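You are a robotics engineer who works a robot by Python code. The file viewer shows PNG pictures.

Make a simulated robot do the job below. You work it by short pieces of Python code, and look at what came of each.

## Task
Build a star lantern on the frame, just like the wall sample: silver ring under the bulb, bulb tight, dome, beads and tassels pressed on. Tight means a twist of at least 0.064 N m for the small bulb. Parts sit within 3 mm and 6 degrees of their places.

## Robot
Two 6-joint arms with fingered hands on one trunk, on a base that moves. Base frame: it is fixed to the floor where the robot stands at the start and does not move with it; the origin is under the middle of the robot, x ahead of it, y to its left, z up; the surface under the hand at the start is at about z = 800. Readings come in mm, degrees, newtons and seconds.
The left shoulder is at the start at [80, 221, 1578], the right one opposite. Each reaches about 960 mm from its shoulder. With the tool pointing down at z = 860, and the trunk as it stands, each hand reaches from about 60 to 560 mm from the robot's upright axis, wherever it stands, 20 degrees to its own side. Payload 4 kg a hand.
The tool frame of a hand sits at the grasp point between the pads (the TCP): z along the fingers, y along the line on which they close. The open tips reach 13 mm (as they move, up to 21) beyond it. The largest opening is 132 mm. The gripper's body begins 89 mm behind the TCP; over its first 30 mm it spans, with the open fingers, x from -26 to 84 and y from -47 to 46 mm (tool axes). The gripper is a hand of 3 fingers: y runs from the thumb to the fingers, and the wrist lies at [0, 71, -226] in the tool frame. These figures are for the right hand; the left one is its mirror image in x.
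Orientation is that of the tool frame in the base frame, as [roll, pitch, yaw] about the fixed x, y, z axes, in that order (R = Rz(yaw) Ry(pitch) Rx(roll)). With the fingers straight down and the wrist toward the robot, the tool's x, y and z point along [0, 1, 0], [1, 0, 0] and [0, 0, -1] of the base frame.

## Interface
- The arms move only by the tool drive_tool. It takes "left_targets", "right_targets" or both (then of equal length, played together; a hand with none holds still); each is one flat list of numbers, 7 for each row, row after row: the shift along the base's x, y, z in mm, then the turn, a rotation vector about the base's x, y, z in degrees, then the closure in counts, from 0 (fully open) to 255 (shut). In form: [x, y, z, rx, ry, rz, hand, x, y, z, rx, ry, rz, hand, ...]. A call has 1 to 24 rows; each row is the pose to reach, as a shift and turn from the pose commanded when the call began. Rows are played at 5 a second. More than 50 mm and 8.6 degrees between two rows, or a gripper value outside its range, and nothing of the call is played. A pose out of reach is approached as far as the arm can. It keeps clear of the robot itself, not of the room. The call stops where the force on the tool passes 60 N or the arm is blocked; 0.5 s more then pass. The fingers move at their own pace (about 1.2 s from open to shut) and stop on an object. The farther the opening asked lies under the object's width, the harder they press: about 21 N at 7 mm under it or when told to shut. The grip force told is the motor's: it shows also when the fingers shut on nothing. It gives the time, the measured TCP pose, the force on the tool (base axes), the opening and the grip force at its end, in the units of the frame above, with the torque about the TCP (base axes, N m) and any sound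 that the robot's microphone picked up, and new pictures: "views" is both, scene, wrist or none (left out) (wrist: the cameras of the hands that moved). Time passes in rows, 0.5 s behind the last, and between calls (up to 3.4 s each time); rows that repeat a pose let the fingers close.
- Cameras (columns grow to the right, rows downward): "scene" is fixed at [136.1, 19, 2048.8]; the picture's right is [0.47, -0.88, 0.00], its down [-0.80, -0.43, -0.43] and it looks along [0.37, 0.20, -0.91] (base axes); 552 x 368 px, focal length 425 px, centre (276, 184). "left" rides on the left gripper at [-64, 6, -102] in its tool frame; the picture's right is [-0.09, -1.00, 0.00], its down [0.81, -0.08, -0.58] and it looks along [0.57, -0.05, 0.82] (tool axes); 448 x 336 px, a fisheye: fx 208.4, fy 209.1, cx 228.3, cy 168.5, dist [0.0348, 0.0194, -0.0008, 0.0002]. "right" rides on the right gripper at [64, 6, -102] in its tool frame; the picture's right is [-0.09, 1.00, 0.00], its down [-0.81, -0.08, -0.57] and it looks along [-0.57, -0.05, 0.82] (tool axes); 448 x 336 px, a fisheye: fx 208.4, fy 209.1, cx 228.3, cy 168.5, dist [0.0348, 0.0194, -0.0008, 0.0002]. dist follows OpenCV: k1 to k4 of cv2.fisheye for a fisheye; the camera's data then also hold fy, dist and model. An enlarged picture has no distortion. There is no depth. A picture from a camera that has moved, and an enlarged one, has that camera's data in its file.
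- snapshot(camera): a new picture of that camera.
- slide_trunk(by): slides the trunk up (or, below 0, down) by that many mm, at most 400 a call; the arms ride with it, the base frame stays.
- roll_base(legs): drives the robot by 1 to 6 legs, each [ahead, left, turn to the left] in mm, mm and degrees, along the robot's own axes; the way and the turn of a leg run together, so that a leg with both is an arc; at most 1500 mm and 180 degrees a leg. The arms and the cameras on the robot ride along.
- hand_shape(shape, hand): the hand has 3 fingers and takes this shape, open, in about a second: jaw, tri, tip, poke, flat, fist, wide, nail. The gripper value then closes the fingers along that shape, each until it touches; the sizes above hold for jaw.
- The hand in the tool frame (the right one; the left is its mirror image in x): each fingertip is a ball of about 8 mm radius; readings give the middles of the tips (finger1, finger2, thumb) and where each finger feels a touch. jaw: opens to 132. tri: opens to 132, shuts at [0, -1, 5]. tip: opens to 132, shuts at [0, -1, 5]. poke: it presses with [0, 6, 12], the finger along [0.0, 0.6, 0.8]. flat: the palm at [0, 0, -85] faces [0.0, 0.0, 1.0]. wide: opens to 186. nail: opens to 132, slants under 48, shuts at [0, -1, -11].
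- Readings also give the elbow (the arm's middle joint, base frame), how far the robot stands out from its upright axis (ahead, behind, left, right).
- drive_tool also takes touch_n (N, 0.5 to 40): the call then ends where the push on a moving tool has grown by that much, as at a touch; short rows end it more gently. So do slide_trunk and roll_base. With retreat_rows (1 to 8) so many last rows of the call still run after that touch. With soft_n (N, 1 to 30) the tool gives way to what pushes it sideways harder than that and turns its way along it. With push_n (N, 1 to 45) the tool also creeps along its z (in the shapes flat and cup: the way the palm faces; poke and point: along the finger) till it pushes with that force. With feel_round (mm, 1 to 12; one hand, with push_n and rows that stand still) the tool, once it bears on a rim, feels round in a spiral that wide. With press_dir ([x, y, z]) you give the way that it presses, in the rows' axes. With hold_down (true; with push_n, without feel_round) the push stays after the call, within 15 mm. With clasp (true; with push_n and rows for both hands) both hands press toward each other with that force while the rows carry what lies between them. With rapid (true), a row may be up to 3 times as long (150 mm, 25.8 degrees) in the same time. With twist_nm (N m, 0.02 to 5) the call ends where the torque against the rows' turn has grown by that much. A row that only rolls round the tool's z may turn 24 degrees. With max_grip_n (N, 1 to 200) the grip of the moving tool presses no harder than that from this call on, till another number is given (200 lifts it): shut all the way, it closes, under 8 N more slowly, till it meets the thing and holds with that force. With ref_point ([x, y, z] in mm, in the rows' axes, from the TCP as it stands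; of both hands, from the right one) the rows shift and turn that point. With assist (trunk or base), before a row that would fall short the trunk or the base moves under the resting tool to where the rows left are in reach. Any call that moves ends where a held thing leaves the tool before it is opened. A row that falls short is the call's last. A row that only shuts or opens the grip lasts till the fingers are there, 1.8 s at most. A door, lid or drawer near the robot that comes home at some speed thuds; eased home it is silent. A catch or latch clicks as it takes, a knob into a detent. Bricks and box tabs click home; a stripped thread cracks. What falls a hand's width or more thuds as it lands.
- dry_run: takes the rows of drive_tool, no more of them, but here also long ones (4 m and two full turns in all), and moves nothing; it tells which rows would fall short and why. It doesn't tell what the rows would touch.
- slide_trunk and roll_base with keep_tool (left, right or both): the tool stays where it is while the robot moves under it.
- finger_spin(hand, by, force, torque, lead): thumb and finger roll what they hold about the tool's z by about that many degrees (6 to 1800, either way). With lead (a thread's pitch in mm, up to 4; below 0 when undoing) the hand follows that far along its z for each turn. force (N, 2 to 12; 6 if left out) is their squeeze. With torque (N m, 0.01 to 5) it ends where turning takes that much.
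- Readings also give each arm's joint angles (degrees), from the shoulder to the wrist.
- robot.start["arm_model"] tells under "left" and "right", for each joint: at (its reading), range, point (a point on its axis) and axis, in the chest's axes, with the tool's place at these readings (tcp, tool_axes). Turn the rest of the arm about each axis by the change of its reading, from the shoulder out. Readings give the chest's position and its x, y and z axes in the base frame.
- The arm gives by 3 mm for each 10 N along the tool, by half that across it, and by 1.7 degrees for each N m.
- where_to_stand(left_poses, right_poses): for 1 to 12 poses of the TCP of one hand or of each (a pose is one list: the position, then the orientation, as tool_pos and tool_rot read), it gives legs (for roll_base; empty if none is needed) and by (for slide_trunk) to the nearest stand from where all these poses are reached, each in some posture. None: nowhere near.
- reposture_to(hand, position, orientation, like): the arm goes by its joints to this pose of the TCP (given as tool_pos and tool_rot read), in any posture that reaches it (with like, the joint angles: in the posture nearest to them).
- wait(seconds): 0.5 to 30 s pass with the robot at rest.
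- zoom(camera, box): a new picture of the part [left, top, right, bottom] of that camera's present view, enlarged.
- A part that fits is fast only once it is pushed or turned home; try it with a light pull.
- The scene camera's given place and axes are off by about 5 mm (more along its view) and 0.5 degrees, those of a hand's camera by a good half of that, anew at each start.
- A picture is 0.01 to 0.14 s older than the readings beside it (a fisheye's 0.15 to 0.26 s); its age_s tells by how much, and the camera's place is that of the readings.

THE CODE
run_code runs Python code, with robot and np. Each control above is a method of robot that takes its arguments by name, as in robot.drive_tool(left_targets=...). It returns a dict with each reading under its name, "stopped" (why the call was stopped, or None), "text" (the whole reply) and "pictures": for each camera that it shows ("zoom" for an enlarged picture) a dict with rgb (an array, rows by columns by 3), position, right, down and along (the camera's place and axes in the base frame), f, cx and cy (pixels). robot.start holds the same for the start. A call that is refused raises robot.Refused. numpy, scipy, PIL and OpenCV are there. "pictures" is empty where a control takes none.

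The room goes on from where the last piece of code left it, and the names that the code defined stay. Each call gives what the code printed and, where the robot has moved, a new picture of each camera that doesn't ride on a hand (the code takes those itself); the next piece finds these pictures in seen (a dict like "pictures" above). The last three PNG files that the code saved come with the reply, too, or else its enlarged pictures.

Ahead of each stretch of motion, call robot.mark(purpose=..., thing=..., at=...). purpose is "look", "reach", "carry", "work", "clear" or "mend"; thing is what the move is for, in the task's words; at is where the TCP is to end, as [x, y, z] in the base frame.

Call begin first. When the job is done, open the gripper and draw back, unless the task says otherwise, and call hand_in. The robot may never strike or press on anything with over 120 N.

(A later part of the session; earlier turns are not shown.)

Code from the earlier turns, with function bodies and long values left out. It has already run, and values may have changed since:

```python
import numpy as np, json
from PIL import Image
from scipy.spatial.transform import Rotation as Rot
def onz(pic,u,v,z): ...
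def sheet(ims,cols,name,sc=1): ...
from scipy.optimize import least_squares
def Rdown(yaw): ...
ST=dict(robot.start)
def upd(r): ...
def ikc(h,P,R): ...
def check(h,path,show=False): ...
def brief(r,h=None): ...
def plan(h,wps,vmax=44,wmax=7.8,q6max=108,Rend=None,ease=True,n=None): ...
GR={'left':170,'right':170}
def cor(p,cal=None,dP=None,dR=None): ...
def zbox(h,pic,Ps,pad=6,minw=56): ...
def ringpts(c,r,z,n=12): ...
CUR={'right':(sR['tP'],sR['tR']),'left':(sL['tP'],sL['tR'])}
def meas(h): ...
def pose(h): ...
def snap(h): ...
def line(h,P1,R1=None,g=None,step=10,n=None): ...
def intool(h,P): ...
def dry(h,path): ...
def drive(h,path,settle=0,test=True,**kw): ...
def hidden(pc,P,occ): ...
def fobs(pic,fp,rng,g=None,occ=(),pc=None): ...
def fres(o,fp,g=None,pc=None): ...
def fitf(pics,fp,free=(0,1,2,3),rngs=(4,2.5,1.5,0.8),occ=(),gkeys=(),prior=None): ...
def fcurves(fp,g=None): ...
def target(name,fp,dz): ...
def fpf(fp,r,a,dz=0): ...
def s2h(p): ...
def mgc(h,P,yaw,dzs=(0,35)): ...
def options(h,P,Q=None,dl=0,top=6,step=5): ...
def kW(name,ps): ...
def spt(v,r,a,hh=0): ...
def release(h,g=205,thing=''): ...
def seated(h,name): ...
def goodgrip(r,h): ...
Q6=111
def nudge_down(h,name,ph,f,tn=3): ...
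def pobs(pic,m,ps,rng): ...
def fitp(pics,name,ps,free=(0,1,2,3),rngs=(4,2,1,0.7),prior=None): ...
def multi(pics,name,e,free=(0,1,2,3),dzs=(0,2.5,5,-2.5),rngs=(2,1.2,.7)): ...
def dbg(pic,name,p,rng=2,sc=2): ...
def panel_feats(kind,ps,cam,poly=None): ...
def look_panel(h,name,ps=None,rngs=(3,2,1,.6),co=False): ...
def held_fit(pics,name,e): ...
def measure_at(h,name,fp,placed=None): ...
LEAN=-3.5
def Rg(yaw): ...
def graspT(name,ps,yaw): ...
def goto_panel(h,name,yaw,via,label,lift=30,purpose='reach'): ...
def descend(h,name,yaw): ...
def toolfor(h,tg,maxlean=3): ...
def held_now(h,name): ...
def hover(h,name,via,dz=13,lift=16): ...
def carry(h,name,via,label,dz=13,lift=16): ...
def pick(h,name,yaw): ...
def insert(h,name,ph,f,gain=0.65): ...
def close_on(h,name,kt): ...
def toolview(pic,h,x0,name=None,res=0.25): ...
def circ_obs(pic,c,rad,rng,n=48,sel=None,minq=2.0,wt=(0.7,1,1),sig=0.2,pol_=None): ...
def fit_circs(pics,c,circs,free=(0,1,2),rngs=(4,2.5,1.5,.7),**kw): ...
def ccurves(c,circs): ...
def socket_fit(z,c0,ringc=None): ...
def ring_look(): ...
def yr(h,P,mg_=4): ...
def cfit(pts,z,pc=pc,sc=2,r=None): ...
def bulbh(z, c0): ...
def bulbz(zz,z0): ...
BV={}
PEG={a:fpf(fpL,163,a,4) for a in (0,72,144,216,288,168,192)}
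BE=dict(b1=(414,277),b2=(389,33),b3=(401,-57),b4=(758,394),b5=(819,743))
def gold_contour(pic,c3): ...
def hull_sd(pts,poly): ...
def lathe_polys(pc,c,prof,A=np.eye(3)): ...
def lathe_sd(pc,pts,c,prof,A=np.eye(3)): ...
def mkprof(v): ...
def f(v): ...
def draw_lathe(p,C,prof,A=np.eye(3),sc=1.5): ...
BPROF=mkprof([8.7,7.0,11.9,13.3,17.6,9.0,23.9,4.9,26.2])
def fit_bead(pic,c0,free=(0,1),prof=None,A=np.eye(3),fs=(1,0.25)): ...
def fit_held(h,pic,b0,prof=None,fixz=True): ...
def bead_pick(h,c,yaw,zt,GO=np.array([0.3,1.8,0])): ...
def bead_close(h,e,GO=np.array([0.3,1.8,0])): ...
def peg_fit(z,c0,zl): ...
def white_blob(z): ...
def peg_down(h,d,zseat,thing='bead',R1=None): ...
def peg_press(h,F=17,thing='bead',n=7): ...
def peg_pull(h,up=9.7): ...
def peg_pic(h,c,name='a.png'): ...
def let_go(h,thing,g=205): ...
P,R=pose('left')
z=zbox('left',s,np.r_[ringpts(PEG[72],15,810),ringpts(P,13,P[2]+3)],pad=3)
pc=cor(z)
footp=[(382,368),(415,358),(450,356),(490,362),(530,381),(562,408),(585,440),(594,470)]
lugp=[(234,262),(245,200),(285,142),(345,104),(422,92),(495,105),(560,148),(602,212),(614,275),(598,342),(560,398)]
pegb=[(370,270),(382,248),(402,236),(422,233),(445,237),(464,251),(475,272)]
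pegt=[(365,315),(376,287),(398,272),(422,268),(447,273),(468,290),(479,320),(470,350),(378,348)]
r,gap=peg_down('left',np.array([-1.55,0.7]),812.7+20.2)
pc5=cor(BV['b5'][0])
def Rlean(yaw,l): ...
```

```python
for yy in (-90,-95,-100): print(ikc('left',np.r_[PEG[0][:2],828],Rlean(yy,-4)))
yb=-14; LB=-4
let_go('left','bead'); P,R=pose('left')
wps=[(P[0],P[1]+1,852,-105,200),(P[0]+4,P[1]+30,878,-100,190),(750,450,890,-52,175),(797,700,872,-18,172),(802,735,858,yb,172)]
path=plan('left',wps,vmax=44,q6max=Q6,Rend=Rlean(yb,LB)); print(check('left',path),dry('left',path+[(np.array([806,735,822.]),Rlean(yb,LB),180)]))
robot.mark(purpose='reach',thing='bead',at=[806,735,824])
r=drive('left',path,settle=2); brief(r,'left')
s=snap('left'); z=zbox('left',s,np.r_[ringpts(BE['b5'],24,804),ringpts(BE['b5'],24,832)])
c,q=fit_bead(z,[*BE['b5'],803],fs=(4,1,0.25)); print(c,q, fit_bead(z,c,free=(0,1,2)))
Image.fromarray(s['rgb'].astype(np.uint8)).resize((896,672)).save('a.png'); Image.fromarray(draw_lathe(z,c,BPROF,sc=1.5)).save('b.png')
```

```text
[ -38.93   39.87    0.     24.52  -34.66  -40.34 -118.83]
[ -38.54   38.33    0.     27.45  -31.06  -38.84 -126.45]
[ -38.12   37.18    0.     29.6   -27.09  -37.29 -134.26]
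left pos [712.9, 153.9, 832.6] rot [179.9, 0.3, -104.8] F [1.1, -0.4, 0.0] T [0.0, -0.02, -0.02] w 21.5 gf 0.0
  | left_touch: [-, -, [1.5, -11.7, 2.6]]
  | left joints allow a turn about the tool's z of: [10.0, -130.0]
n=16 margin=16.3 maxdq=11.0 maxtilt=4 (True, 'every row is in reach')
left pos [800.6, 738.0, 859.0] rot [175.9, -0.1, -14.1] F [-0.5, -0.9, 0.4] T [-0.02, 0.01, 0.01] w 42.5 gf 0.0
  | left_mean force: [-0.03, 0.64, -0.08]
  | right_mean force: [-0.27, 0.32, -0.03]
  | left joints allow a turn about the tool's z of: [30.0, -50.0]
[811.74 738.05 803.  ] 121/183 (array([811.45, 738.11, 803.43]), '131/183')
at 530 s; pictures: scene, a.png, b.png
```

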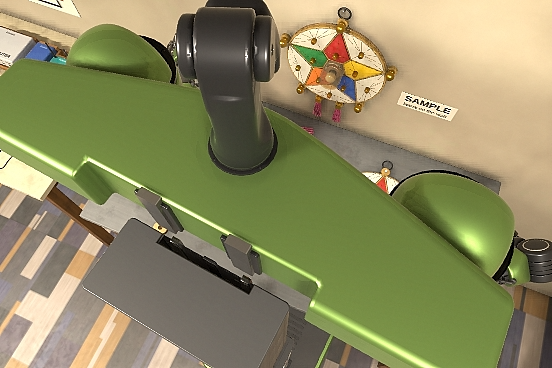

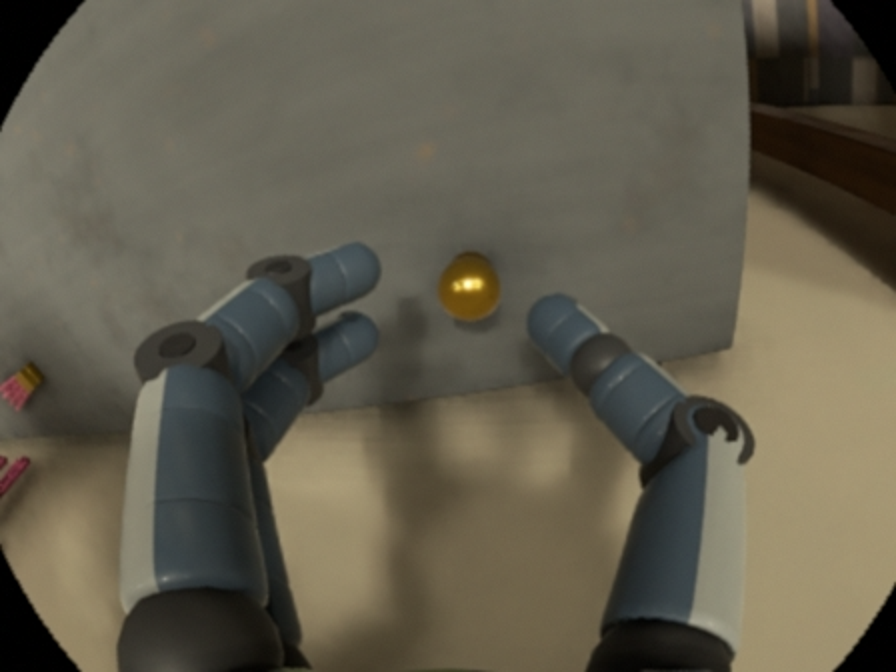

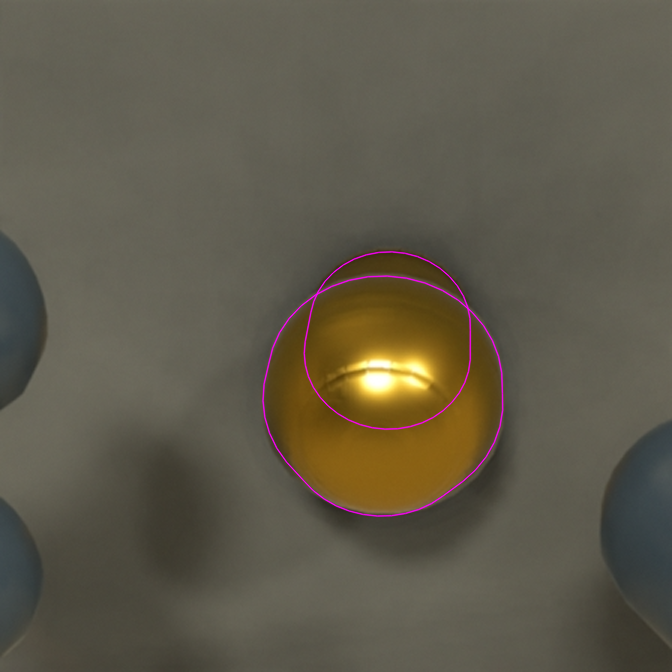

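```python
pc=cor(s); print([onz(pc,u/2,v/2,803.5) for u,v in [(330,413),(480,392),(730,348),(60,436)]])
def bead_pick2(h,c,R1,zt,GB=np.array([0.2,1.8,5.4])):
    T=np.r_[c[:2],zt+15.5]-R1@GB
    robot.mark(purpose='reach',thing='bead',at=T.tolist())
    r=drive(h,line(h,T,R1,g=190,n=3),settle=2); brief(r,h)
    s=snap(h); z=zbox(h,s,np.r_[ringpts(c,16,zt),ringpts(c,16,zt+28)])
    c2,q=fit_bead(z,np.r_[c[:2],zt]); c3,q3=fit_bead(z,c2,free=(0,1,2)); cb=(c2+c3)/2+[0,0,15.5]; e=intool(h,cb); print(c2,q,c3,q3,e)
    d=e-GB
    if np.abs(d[:2]).max()>3.5 or abs(d[2])>3:
        Image.fromarray(draw_lathe(z,c2,BPROF,sc=1.5)).save('a.png'); print('OFF CENTRE, not closed',d); return False
    P,R=pose(h); d[2]=d[2] if abs(d[2])>0.9 else 0
    if np.abs(d).max()>0.8: T=P+R@(d*0.9); path=[(T,R,198),(T,R,205),(T,R,255),(T,R,255)]
    else: path=[(P,R,255)]*2
    r=drive(h,path); brief(r,h); print(ST[h+'_fingertips'])
    s=snap(h); z2=zbox(h,s,np.r_[ringpts(c,16,zt),ringpts(c,16,zt+28)]); P,R=pose(h)
    cH,AH=fit_held(h,z2,intool(h,P+R@GB-[0,0,15.5]))
    sheet([draw_lathe(z,c2,BPROF,sc=1.5),draw_lathe(z2,cH,BPROF,AH,sc=1.5)],2,'a.png'); return True
ok=bead_pick2('left',[811.5,738.1],Rlean(yb,LB),803.5)
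```

```text
[array([886.76, 648.75, 803.5 ]), array([877.12, 733.84, 803.5 ]), array([863.4 , 861.78, 803.5 ]), array([918.28, 329.25, 803.5 ])]
left pos [813.2, 739.2, 822.2] rot [176.2, 0.3, -14.1] F [0.4, 0.0, -0.7] T [0.02, 0.02, 0.0] w 32.6 gf 0.0
  | left_mean force: [-0.08, -0.11, -0.14]
  | right_mean force: [0.18, -0.1, -0.18]
  | left joints allow a turn about the tool's z of: [30.0, -20.0]
[810.49 738.06 803.5 ] 176/290 [810.8  737.97 803.07] 180/290 [-0.52  1.55  3.47]
left pos [812.9, 739.4, 823.8] rot [176.2, 0.3, -14.1] F [-1.2, 0.1, 0.1] T [0.01, 0.01, -0.03] w 17.0 gf 17.0
  | left_mean force: [-0.13, -0.02, 0.12]
  | left_touch: [[-7.9, 12.7, 6.1], [9.0, 13.1, 6.6], [-1.1, -9.0, 3.7]]
  | right_mean force: [-0.04, 0.09, -0.15]
  | left joints allow a turn about the tool's z of: [30.0, -20.0]
[[-12.3, 16.2, 5.4], [11.6, 16.7, 5.2], [0.4, -14.5, 2.9]]
held: foot in tool [ 1.34  1.23 25.41] band [ 3.76  3.49 10.26] tilt [ 4.68 -9.28] 122/259
at 533 s; pictures: scene, a.png
```

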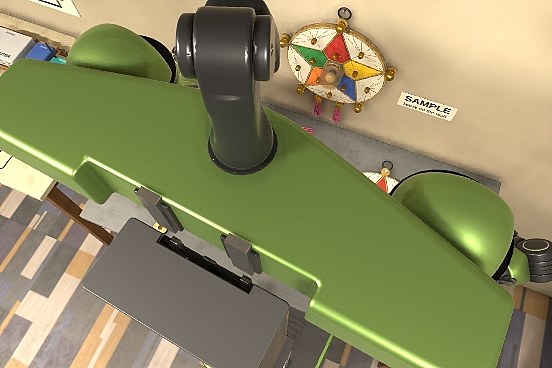

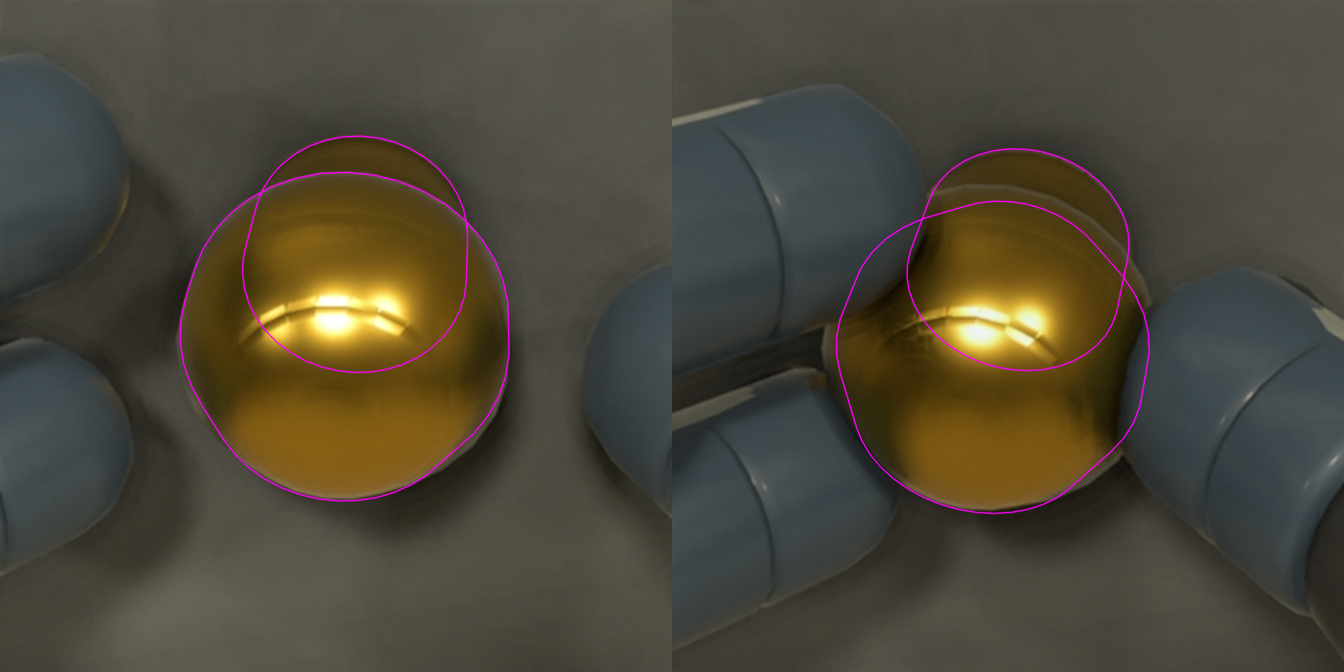

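```python
P,R=pose('left'); yp=-100; LP=-6
for l in (-6,-7,-8): print(l,ikc('left',np.r_[PEG[0][:2],827],Rlean(yp,l)))
Rp=Rlean(yp,LP); ft=np.array([0.3,1.0,21.2])
T=np.r_[PEG[0][:2],845]-Rp@ft
wps=[(P[0]-3,P[1]-3,843,yb-1,255),(785,670,875,-24,255),(755,430,890,-55,255),(780,170,888,-85,255),(T[0]-8,T[1]+18,872,yp+2,255),(T[0],T[1],T[2],yp,255)]
path=plan('left',wps,vmax=42,q6max=Q6,Rend=Rp); print(check('left',path)); ok,t=dry('left',path+[(T-[0,0,42],Rp,255)]); print(t)
if ok:
    robot.mark(purpose='carry',thing='bead',at=[T[0],T[1],833])
    r=drive('left',path,settle=3); brief(r,'left')
    s=snap('left'); P,R=pose('left'); z=zbox('left',s,np.r_[ringpts(PEG[0],15,810),ringpts(P,13,P[2]+3)],pad=3)
    Image.fromarray(z['rgb'].astype(np.uint8)).resize((896,896),Image.BICUBIC).save('b.png'); Image.fromarray(s['rgb'].astype(np.uint8)).resize((896,672)).save('a.png')
```

```text
-6 [ -37.86   40.85    0.     22.68  -26.57  -35.7  -134.06]
-7 None
-8 None
n=20 margin=25.7 maxdq=16.2 maxtilt=6
every row is in reach
left pos [846.8, 13.5, 866.6] rot [174.2, -0.4, -99.7] F [-0.6, 0.1, 1.1] T [0.04, 0.04, -0.02] w 15.2 gf 17.3
  | left_mean force: [0.14, -0.27, -0.32]
  | left_touch: [[-6.8, 10.8, 8.7], [7.8, 11.1, 6.5], [0.1, -8.0, 5.4]]
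  | right_mean force: [0.07, 0.16, 0.17]
  | left joints allow a turn about the tool's z of: [20.0, -30.0]
at 539 s; pictures: scene, b.png, a.png
```

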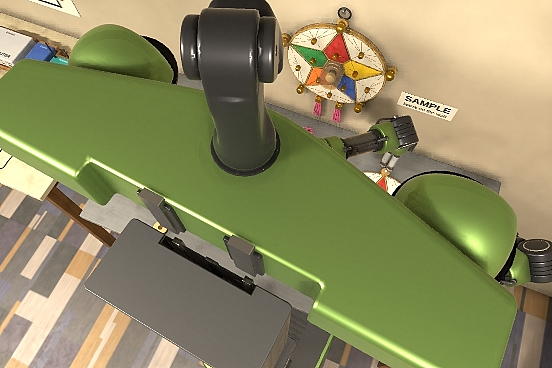

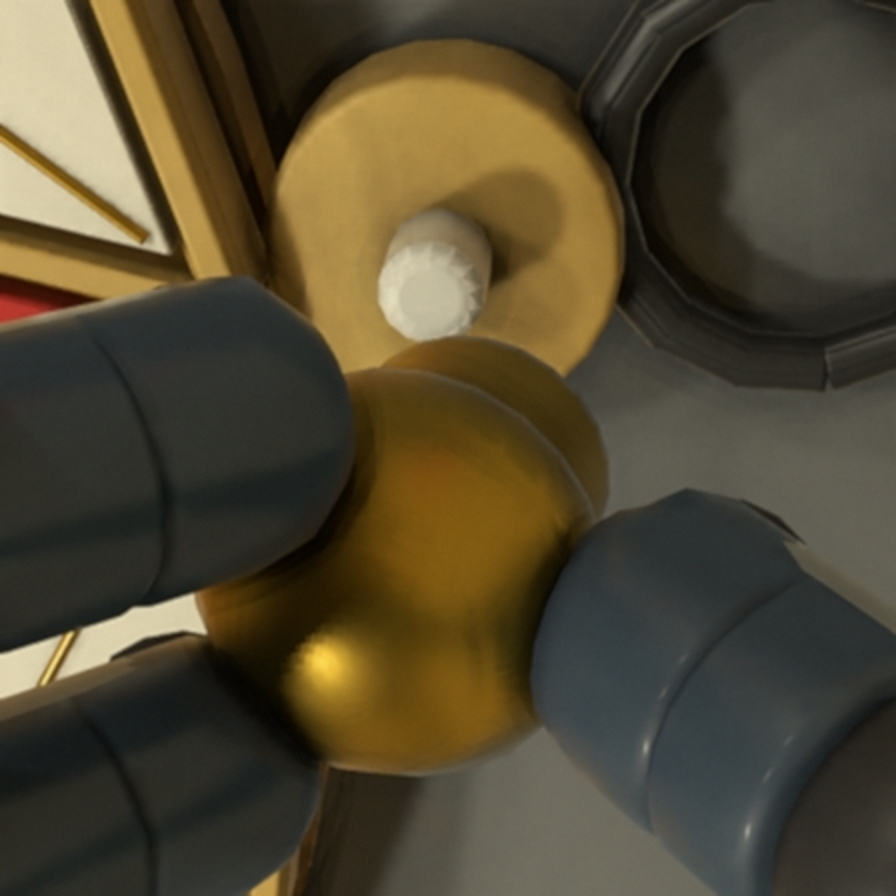

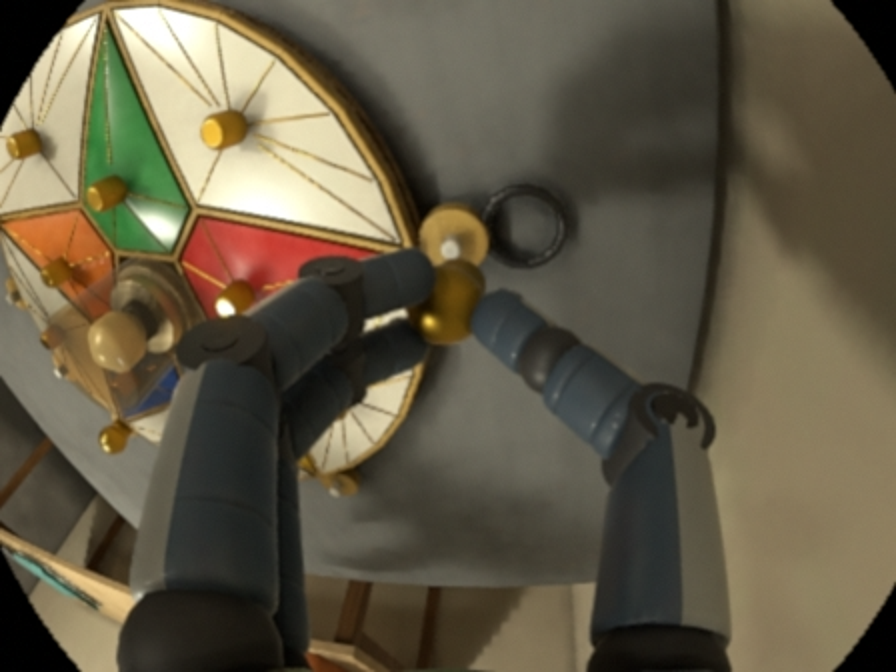

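```python
pc=cor(z); P,R=pose('left')
footp=np.array([(383,365),(410,347),(445,337),(480,337),(515,347),(552,369),(582,402),(602,445),(608,485),(604,510)])/2
ballp=np.array([(348,374),(385,367),(430,372),(480,391),(525,422),(565,463),(592,505),(532,735),(490,762),(440,774),(385,774),(330,766),(197,595),(205,628)])/2
cb0=P+R@np.array([0.3,3.0,7.5]); sc=np.linalg.norm(cb0-pc['position'])/pc['f']
def geo(w):
    A=Rot.from_rotvec(np.radians([w[3],w[4],0])).as_matrix(); return cb0+w[:3]-A@np.array([0,0,15.5]),A
def g(w):
    c,A=geo(w); pol=lathe_polys(pc,c,[[(8.8,0),(8.8,7)],[(8.5,7),(12,13.3),(12,17.6),(9.1,23.9),(5,26.3)]],A)
    return np.r_[hull_sd(footp,pol[0])*sc,hull_sd(ballp,pol[1])*sc,w[2]*0.1]
so=least_squares(g,np.zeros(5),jac='3-point'); cH,AH=geo(so.x); print('foot',cH,'band',cb0+so.x[:3],intool('left',cb0+so.x[:3]),'axis',AH[:,2],np.degrees(np.arccos(AH[2,2])),np.abs(so.fun).max())
lugp=[(272,245),(283,180),(320,120),(375,85),(440,74),(510,88),(570,128),(612,190),(624,255),(608,320),(568,374),(290,315)]
pegb=[(388,245),(400,224),(420,211),(440,208),(463,213),(482,228),(492,255)]
pegt=[(377,288),(388,258),(410,243),(432,240),(458,246),(478,263),(487,292),(476,320),(385,315),(410,337)]
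for zz in (811,812.5,814): print('lug',zz,cfit(lugp,zz,pc=pc),'pegfoot',cfit(pegb,zz,pc=pc)[0])
for zz in (817.5,819,820.5): print('pegtop',zz,cfit(pegt,zz,pc=pc))
print(P)
Image.fromarray(draw_lathe(z,cH,BPROF,AH,sc=2)).save('a.png')
```

```text
foot [844.86  12.56 844.89] band [841.87  13.38 860.07] [0.07 3.21 7.76] axis [-0.19  0.05  0.98] 11.543309523933871 0.3695881233021401
lug 811 (array([839.39,  13.78,  13.85]), np.float64(0.1282827482425155)) pegfoot [838.85  13.23   4.16]
lug 812.5 (array([839.59,  14.37,  13.71]), np.float64(0.12704289619218123)) pegfoot [839.06  13.83   4.12]
lug 814 (array([839.8 ,  14.96,  13.58]), np.float64(0.12580304417045873)) pegfoot [839.27  14.42   4.08]
pegtop 817.5 (array([838.93,  13.26,   4.15]), np.float64(0.13017642269084284))
pegtop 819 (array([839.15,  13.89,   4.1 ]), np.float64(0.12886327242541462))
pegtop 820.5 (array([839.37,  14.51,   4.06]), np.float64(0.12755012196586835))
[845.82  12.81 867.46]
at 539 s; pictures: a.png
```

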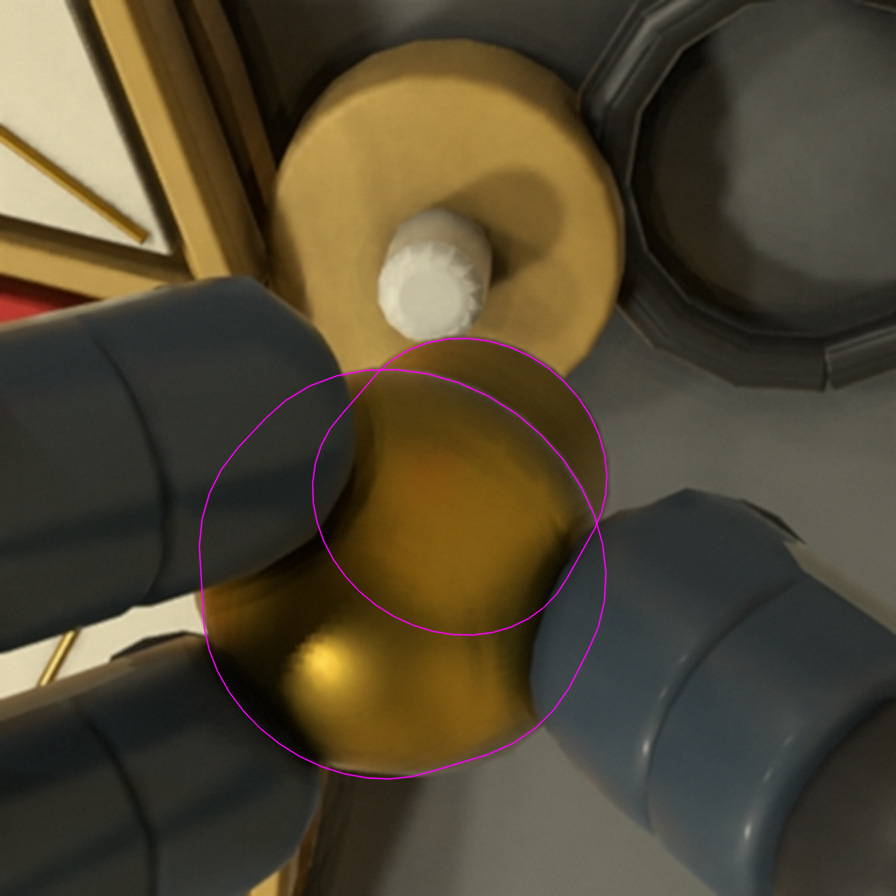

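```python
P,R=pose('left'); d=np.array([-5.8,1.1]); z0=P[2]-cH[2]   # TCP above foot
robot.mark(purpose='carry',thing='bead',at=[P[0]-3,P[1]+0.3,811.8+z0])
seq=[(0.5,840,0),(0.9,835,0),(1,830,0),(1,825.5,0),(1,822.5,0),(1,820,0),(1,818,0.1),(1,816.3,0.45),(1,814.7,0.8),(1,813,1),(1,811.3,1)]
path=[(np.r_[P[:2]+d*a+np.array([2.7,-0.7])*b,zf+z0],R,255) for a,zf,b in seq]
r=drive('left',path,touch_n=3); brief(r,'left'); print('foot z about',r['left_tool_pos'][2]-z0)
z2=peg_pic('left',PEG[0]); Image.fromarray(z2['rgb'].astype(np.uint8)).resize((896,896),Image.BICUBIC).save('a.png')
```

```text
left pos [841.1, 14.5, 843.2] rot [174.2, -0.4, -99.7] F [0.0, 1.3, -0.4] T [-0.01, -0.04, 0.01] w 15.2 gf 16.8
STOPPED: stopped in row 8 (left hand): the force on the tool changed by as much as was asked; the commanded pose now lies on the row's line, as far along as the tool got
  | left_touch: [[-7.4, 10.8, 9.3], [7.7, 10.6, 7.1], [-0.2, -7.6, 4.7]]
  | left joints allow a turn about the tool's z of: [20.0, -20.0]
  | stopped in row 8 (left hand): the force on the tool changed by as much as was asked; the commanded pose now lies on the row's line, as far along as the tool got
foot z about 820.6260811561119
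at 541 s; pictures: scene, a.png
```

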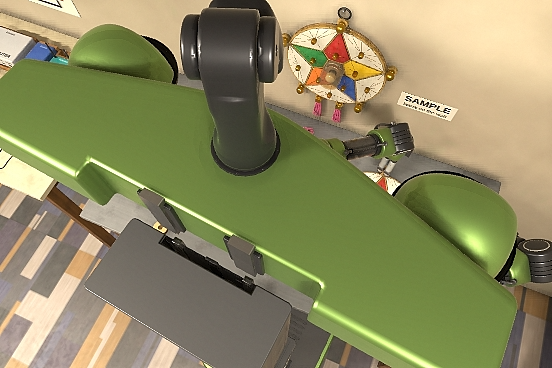

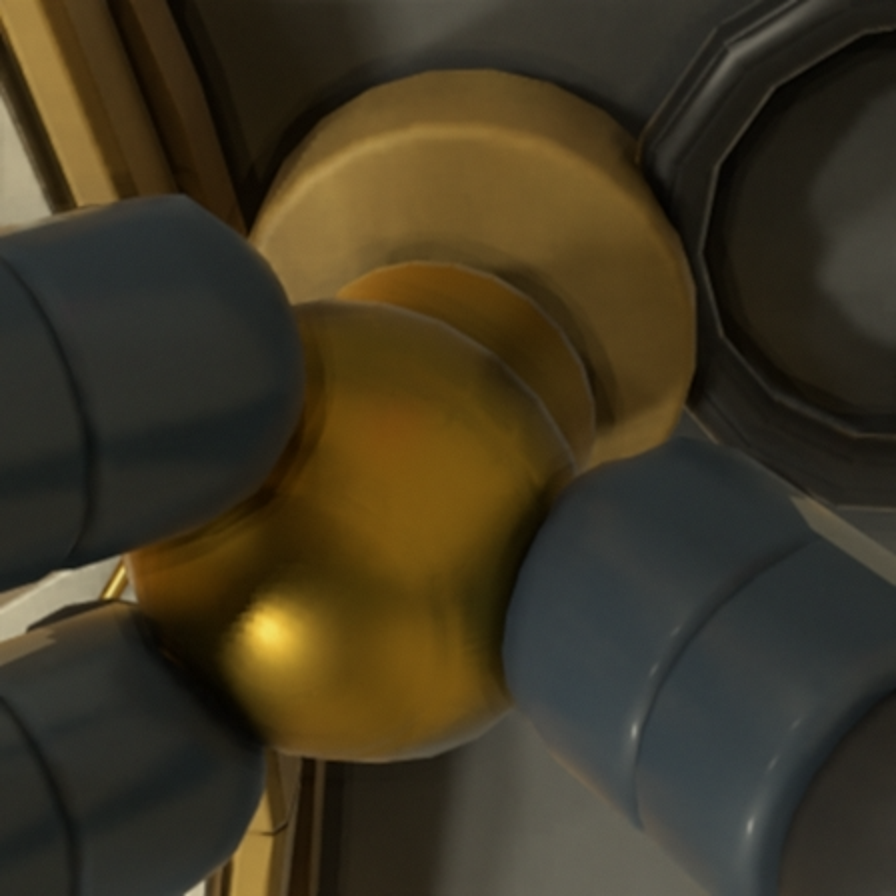

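```python
pc=cor(z2); P,R=pose('left')
footp=np.array([(338,296),(362,274),(395,263),(430,261),(470,269),(510,287),(548,319),(578,360),(594,410),(594,445),(587,468)])/2
ballp=np.array([(293,302),(335,298),(385,304),(440,322),(492,353),(540,402),(572,455),(505,712),(460,742),(400,760),(330,760),(270,748),(127,558),(138,608)])/2
cb0=P+R@np.array([0.1,3.2,7.8]); sc=np.linalg.norm(cb0-pc['position'])/pc['f']
so=least_squares(g,np.r_[0,0,0,-3,-11.],jac='3-point'); cH,AH=geo(so.x); print('foot',cH,'band',cb0+so.x[:3],intool('left',cb0+so.x[:3]),'axis',AH[:,2],np.degrees(np.arccos(AH[2,2])),np.abs(so.fun).max())
lugp=[(252,240),(280,190),(330,150),(390,126),(460,120),(530,133),(600,172),(660,235),(692,310),(694,365),(680,425),(640,455)]
for zz in (809.5,811,812.5,814): print('lug',zz,cfit(lugp,zz,pc=pc))
print(P)
Image.fromarray(draw_lathe(z2,cH,BPROF,AH,sc=2)).save('a.png')
```

```text
foot [840.1   13.77 821.48] band [836.95  14.5  836.64] [0.25 3.25 8.29] axis [-0.2   0.05  0.98] 12.039453946916193 0.27223606263807165
lug 809.5 (array([839.76,  12.15,  14.23]), np.float64(0.6315984175491458))
lug 811 (array([839.94,  12.86,  14.07]), np.float64(0.6245176819848961))
lug 812.5 (array([840.12,  13.58,  13.91]), np.float64(0.617436939465593))
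lug 814 (array([840.31,  14.3 ,  13.75]), np.float64(0.6103562015557316))
[841.02  14.1  844.56]
at 541 s; pictures: a.png
```

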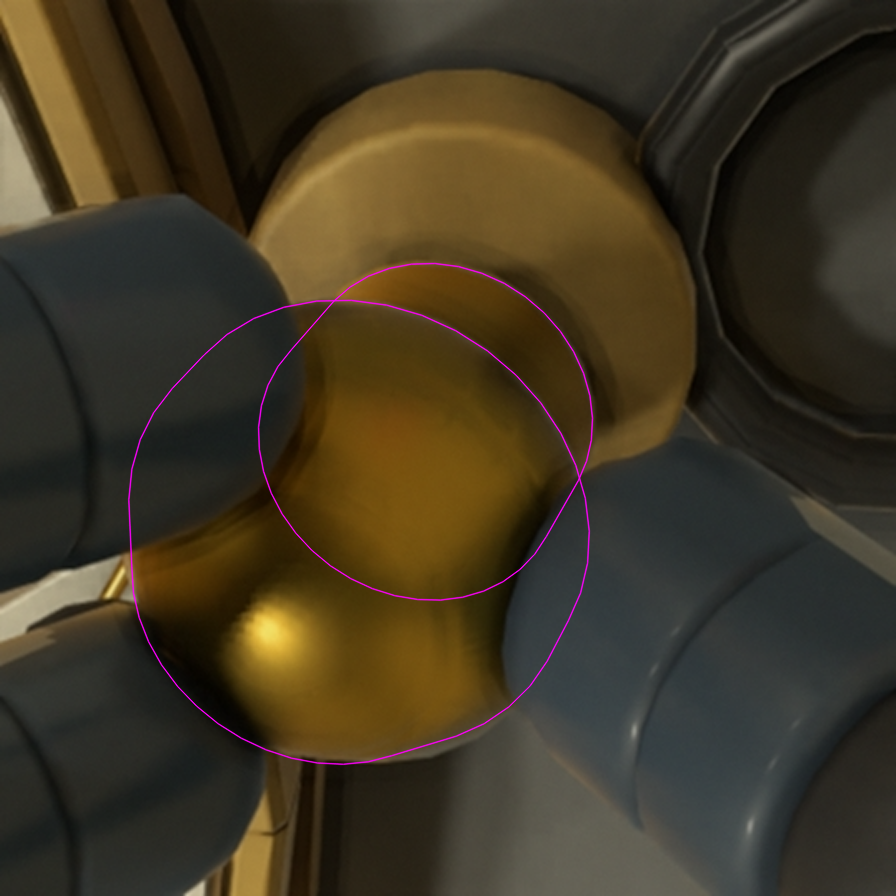

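```python
P,R=meas('left'); CUR['left']=(P,R); ftT=intool('left',cH-(pose('left')[0]*0)) if False else np.array(z2['tR']).T@(cH-z2['tP']); print(ftT)
SP=np.array([817,130.]); Rs=Rlean(-82,-12); T=np.r_[SP,812]-Rs@ftT
robot.mark(purpose='mend',thing='bead',at=(T-[0,0,8]).tolist())
wps=[(P[0]+1,P[1]+2,P[2]+7,-99.7,255),(838,60,P[2]+10,-93,255),(T[0]+1,T[1]-6,T[2]+6,-83,255),(T[0],T[1],T[2],-82,255)]
path=plan('left',wps,vmax=36,q6max=Q6,Rend=Rs); print(check('left',path,show=True)); ok,t=dry('left',path+[(T-[0,0,12],Rs,255)]); print(t)
if ok:
    r=drive('left',path,test=False); brief(r,'left')
    r=drive('left',line('left',T-[0,0,13],Rs,step=2.2),touch_n=2.5); brief(r,'left')
    s=snap('left'); P,R=pose('left'); z=zbox('left',s,np.r_[ringpts(SP,20,803),ringpts(SP,20,832)])
    Image.fromarray(z['rgb'].astype(np.uint8)).resize((672,672),Image.BICUBIC).save('b.png'); Image.fromarray(s['rgb'].astype(np.uint8)).resize((896,672)).save('a.png')
```

```text
[ 0.35 -1.51 23.05]
[841.28  27.82 851.96] yaw -98 tilt 7 g 255 [ -36.47   32.73    0.     42.37  -20.17  -46.57 -140.99]
[838.08  59.39 853.2 ] yaw -93 tilt 8 g 255 [ -34.03   28.8     0.     49.42  -19.54  -51.45 -140.02]
[831.16  90.18 850.28] yaw -88 tilt 10 g 255 [ -31.58   25.49    0.     54.46  -18.96  -55.18 -138.93]
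[822.44 119.82 843.07] yaw -84 tilt 11 g 255 [ -29.21   22.69    0.     57.74  -18.85  -57.75 -137.42]
[820.24 130.81 834.85] yaw -82 tilt 12 g 255 [ -28.21   22.33    0.     56.92  -19.04  -57.5  -136.4 ]
n=5 margin=31.0 maxdq=7.1 maxtilt=12
every row is in reach
left pos [818.7, 131.7, 833.9] rot [168.0, 0.5, -82.1] F [-0.2, 0.8, -0.3] T [-0.05, -0.03, 0.01] w 15.2 gf 17.2
  | left_touch: [[-7.1, 10.0, 9.0], [8.4, 11.1, 7.1], [0.1, -7.5, 4.7]]
  | left joints allow a turn about the tool's z of: [20.0, -60.0]
left pos [820.2, 130.0, 825.8] rot [167.9, 0.6, -82.1] F [0.6, -0.3, -0.7] T [-0.03, 0.0, 0.03] w 15.4 gf 16.7
STOPPED: stopped in row 6 (left hand): the force on the tool changed by as much as was asked; the commanded pose now lies on the row's line, as far along as the tool got
  | left_touch: [[-7.1, 10.5, 8.5], [8.0, 11.0, 6.9], [0.2, -8.0, 5.6]]
  | left joints allow a turn about the tool's z of: [20.0, -50.0]
  | stopped in row 6 (left hand): the force on the tool changed by as much as was asked; the commanded pose now lies on the row's line, as far along as the tool got
at 544 s; pictures: scene, b.png, a.png
```

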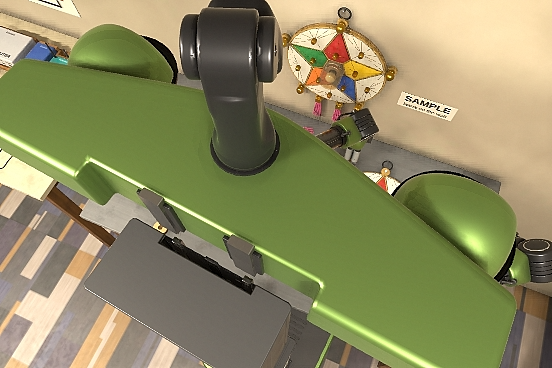

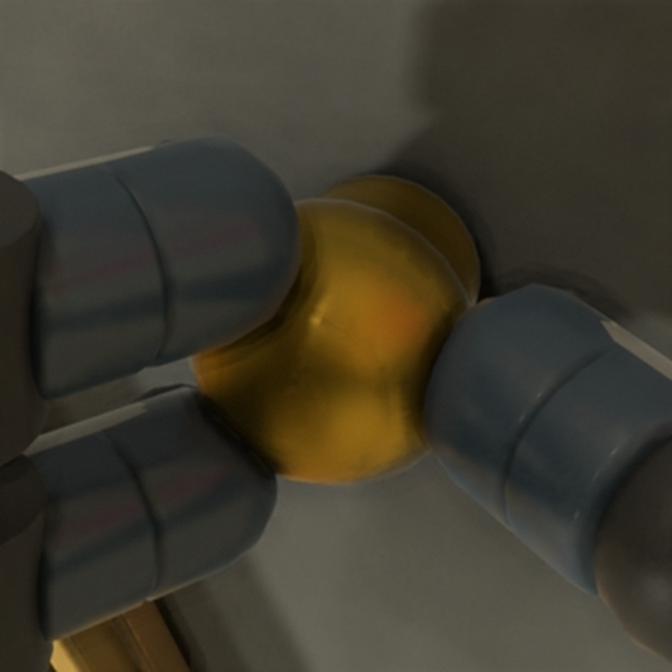

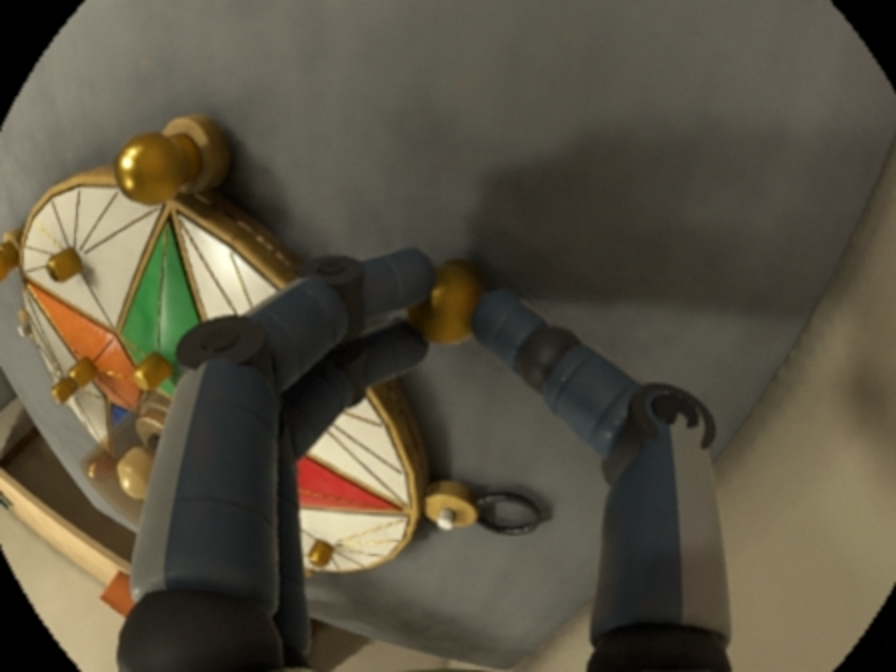

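```python
CUR['left']=meas('left')
r=upd(robot.drive_tool(left_targets=[0,0,0,0,0,0,192]*2)); GR['left']=192; brief(r,'left')
s=snap('left'); P,R=pose('left'); z=zbox('left',s,np.r_[ringpts(SP,18,803),ringpts(SP,18,832)])
c,q=fit_bead(z,[*SP,802.5],fs=(3,1,0.25)); print(c,q,intool('left',c)); c3,q=fit_bead(z,c,free=(0,1,2)); print(c3,q)
Image.fromarray(draw_lathe(z,c3,BPROF,sc=1.5)).save('a.png')
```

```text
left pos [817.9, 130.8, 826.2] rot [167.9, 0.6, -82.1] F [-0.6, 0.2, -0.9] T [0.0, -0.01, -0.03] w 32.6 gf 0.0
  | left_mean force: [-0.03, 0.08, -0.05]
  | right_mean force: [-0.09, -0.13, 0.25]
  | left joints allow a turn about the tool's z of: [20.0, -50.0]
[814.93 128.72 802.5 ] 134/226 [ 1.57 -1.22 25.19]
[815.11 130.13 804.44] 164/226
at 546 s; pictures: scene, a.png
```

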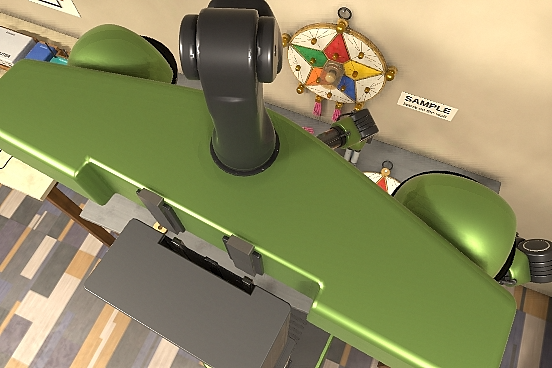

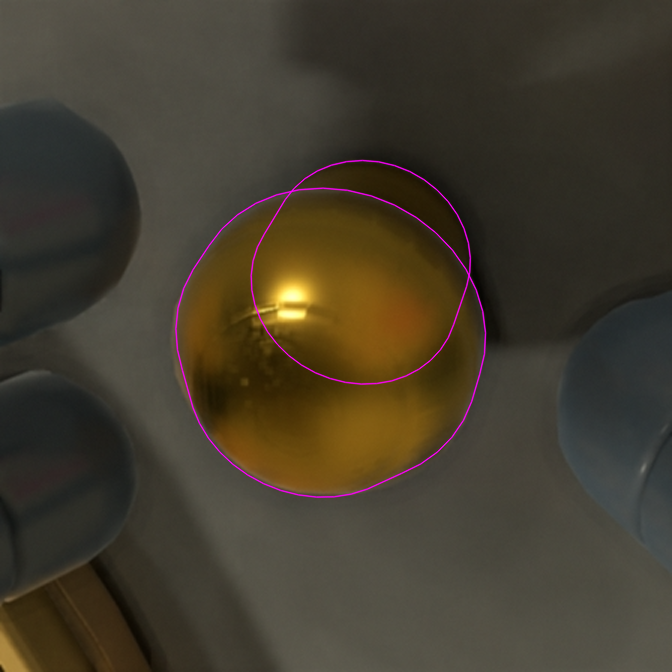

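```python
R1=Rdown(-86); GB=np.array([0.2,1.8,5.0]); cB=np.array([815.1,130.1]); zt=804.3
T=np.r_[cB,zt+15.5]-R1@GB
robot.mark(purpose='mend',thing='bead',at=T.tolist())
r=drive('left',line('left',T,R1,g=192,n=3),settle=2); brief(r,'left')
s=snap('left'); z=zbox('left',s,np.r_[ringpts(cB,16,zt),ringpts(cB,16,zt+28)])
c2,q=fit_bead(z,np.r_[cB,zt]); c3,q3=fit_bead(z,c2,free=(0,1,2)); print(c2,q,intool('left',c2),c3,q3,intool('left',c3))
Image.fromarray(draw_lathe(z,c3,BPROF,sc=1.5)).save('a.png')
```

```text
left pos [818.2, 131.6, 822.5] rot [-179.7, -0.1, -86.0] F [0.4, 0.0, -0.2] T [-0.02, 0.01, 0.03] w 33.1 gf 0.0
  | left_mean force: [0.28, -0.05, 0.07]
  | right_mean force: [0.1, -0.29, -0.12]
  | left joints allow a turn about the tool's z of: [20.0, -90.0]
[814.16 132.13 804.3 ] 160/222 [-1.19  2.74 20.05] [814.22 131.79 803.75] 175/222 [-0.85  2.71 20.6 ]
at 548 s; pictures: scene, a.png
```

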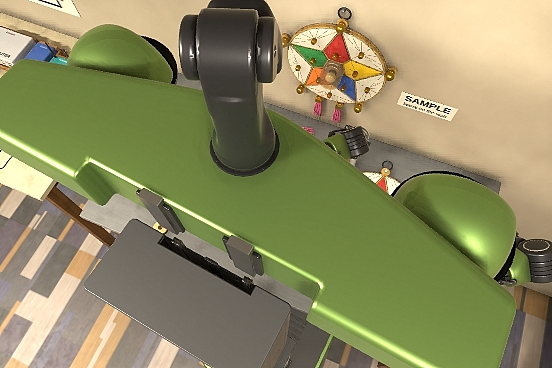

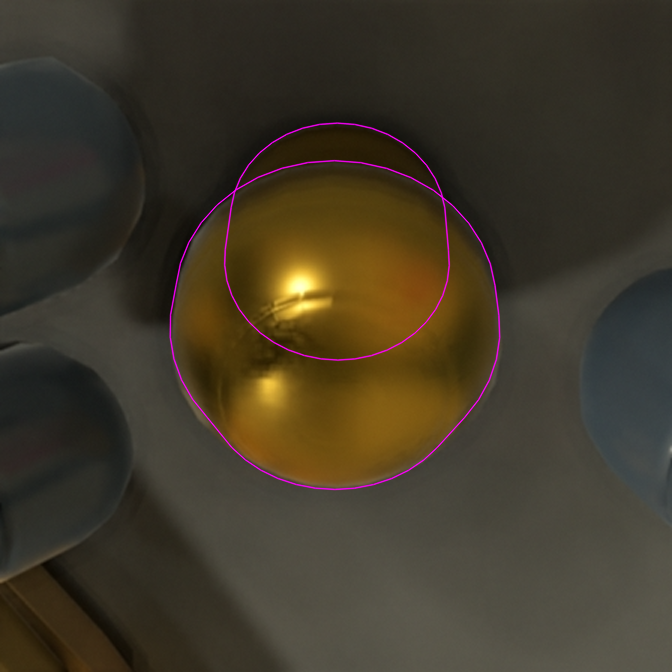

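```python
P,R=pose('left'); T=P+R@np.array([-1.1,0.8,0])
r=drive('left',[(T,R,198),(T,R,205),(T,R,255),(T,R,255)],max_grip_n=10); brief(r,'left'); print(ST['left_fingertips'])
s=snap('left'); P,R=pose('left'); z2=zbox('left',s,np.r_[ringpts(P,17,P[2]-21),ringpts(P,17,P[2]+7)])
Image.fromarray(z2['rgb'].astype(np.uint8)).resize((672,672),Image.BICUBIC).save('a.png')
tz=[t[2] for t in r['left_touch']] if isinstance(r['left_touch'],list) else None; print(tz)
yp=-100; T=np.r_[840.0,13.6,863]-Rdown(yp)@np.array([0.3,1.8,0])
wps=[(P[0]+1,P[1]-2,842,-87,255),(834,70,866,-94,255),(T[0],T[1],T[2],yp,255)]
path=plan('left',wps,vmax=36,q6max=Q6)
robot.mark(purpose='carry',thing='bead',at=[T[0],T[1],833])
r=drive('left',path,settle=3); brief(r,'left')
s=snap('left'); P,R=pose('left'); z=zbox('left',s,np.r_[ringpts(PEG[0],15,810),ringpts(P,13,P[2]+3)],pad=3)
Image.fromarray(z['rgb'].astype(np.uint8)).resize((896,896),Image.BICUBIC).save('b.png')
```

```text
left pos [816.7, 131.7, 823.5] rot [-179.7, -0.2, -86.0] F [0.3, -0.1, 0.5] T [0.02, -0.01, -0.05] w 16.1 gf 7.5
  | left_mean force: [-0.16, 0.05, 0.33]
  | left_touch: [[-6.7, 11.0, 4.5], [8.1, 11.8, 5.1], [-0.3, -8.2, 3.7]]
  | right_mean force: [0.26, -0.04, -0.04]
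  | left joints allow a turn about the tool's z of: [20.0, -90.0]
[[-12.1, 16.3, 5.7], [12.0, 16.8, 6.0], [0.5, -16.5, 4.3]]
[4.5, 5.1, 3.7]
left pos [842.9, 11.9, 862.3] rot [-179.9, 0.4, -99.7] F [0.5, 0.3, 0.0] T [-0.04, 0.05, 0.0] w 16.8 gf 8.9
  | left_mean force: [-0.03, -0.07, -0.29]
  | left_touch: [[-7.3, 10.7, 5.4], [8.2, 11.5, 5.1], [0.3, -10.2, 3.9]]
  | right_mean force: [0.18, -0.04, -0.19]
  | left joints allow a turn about the tool's z of: [20.0, -40.0]
at 552 s; pictures: scene, a.png, b.png
```

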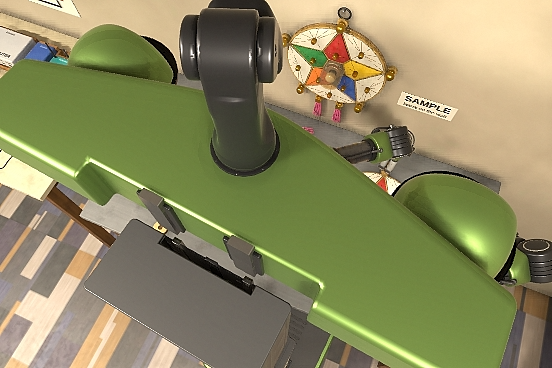

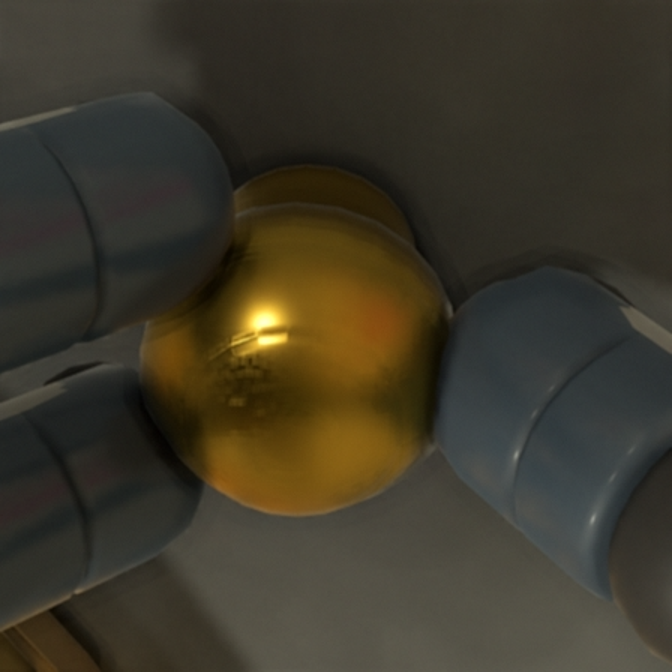

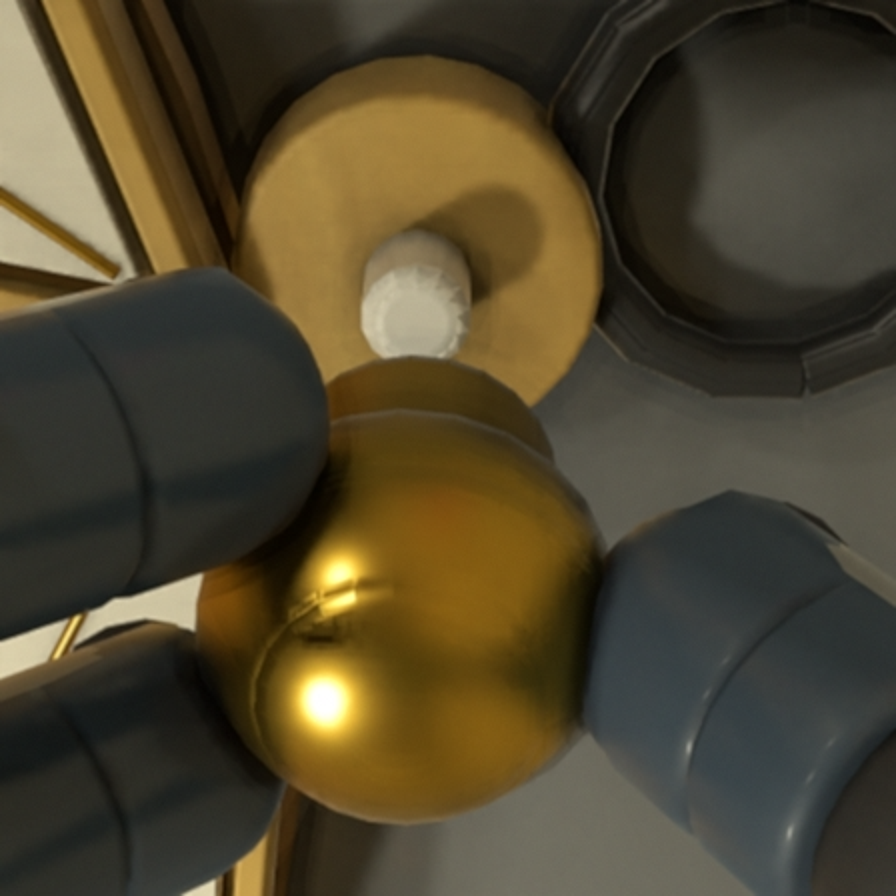

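```python
def held_manual(z,footp,ballp,b0=(0.3,2,5.2)):
    pc=cor(z); P,R=z['tP'],z['tR']; footp=np.array(footp)/2; ballp=np.array(ballp)/2
    cb0=P+R@np.array(b0); sc=np.linalg.norm(cb0-pc['position'])/pc['f']
    def geo(w):
        A=Rot.from_rotvec(np.radians([w[3],w[4],0])).as_matrix(); return cb0+w[:3]-A@np.array([0,0,15.5]),A
    def g(w):
        c,A=geo(w); pol=lathe_polys(pc,c,[[(8.8,0),(8.8,7)],[(8.5,7),(12,13.3),(12,17.6),(9.1,23.9),(5,26.3)]],A)
        return np.r_[hull_sd(footp,pol[0])*sc,hull_sd(ballp,pol[1])*sc,w[2]*0.5]
    so=least_squares(g,np.zeros(5),jac='3-point'); c,A=geo(so.x)
    print('foot',c,R.T@(c-P),'band',R.T@(cb0+so.x[:3]-P),'tilt',np.degrees(np.arccos(A[2,2])),A[:,2],np.abs(so.fun).max()); return c,A
cH,AH=held_manual(z,[(330,381),(365,363),(405,356),(445,358),(485,371),(520,398),(545,435),(554,460)],[(333,420),(370,411),(405,409),(450,413),(500,430),(550,462),(585,505),(603,550),(580,735),(535,778),(470,812),(410,824),(350,812),(290,782),(196,625),(201,580)])
pc=cor(z); P,R=pose('left')
lugp=[(232,270),(242,205),(280,145),(340,105),(415,90),(490,103),(550,143),(592,205),(603,275),(585,345),(540,400),(245,290)][:11]
pegb=[(364,268),(376,246),(396,233),(416,230),(440,234),(458,248),(469,270)]
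pegt=[(361,312),(371,284),(393,268),(416,264),(441,269),(461,286),(470,315),(460,345),(373,345)]
for zz in (809.5,811,812.5): print('lug',zz,cfit(lugp,zz,pc=pc),'pegfoot',cfit(pegb,zz,pc=pc)[0])
for zz in (817.5,819,820.5): print('pegtop',zz,cfit(pegt,zz,pc=pc))
print(P)
```

```text
foot [841.69  11.47 843.42] [ 0.68  2.31 20.6 ] band [1.03 2.65 5.1 ] tilt 2.0277011377732923 [-0.03 -0.02  1.  ] 0.44247367455601333
lug 809.5 (array([841.21,  11.5 ,  14.38]), np.float64(0.05869420540341608)) pegfoot [841.06  10.98   4.18]
lug 811 (array([841.28,  12.12,  14.24]), np.float64(0.0581221210448053)) pegfoot [841.14  11.6    4.14]
lug 812.5 (array([841.36,  12.73,  14.1 ]), np.float64(0.05755003661924363)) pegfoot [841.22  12.22   4.1 ]
pegtop 817.5 (array([841.18,  11.62,   4.05]), np.float64(0.04940510613230664))
pegtop 819 (array([841.26,  12.27,   4.  ]), np.float64(0.04889715629502067))
pegtop 820.5 (array([841.35,  12.91,   3.96]), np.float64(0.0483892064757665))
[844.08  11.61 864.01]
at 552 s; pictures: none, as the robot has not moved
```

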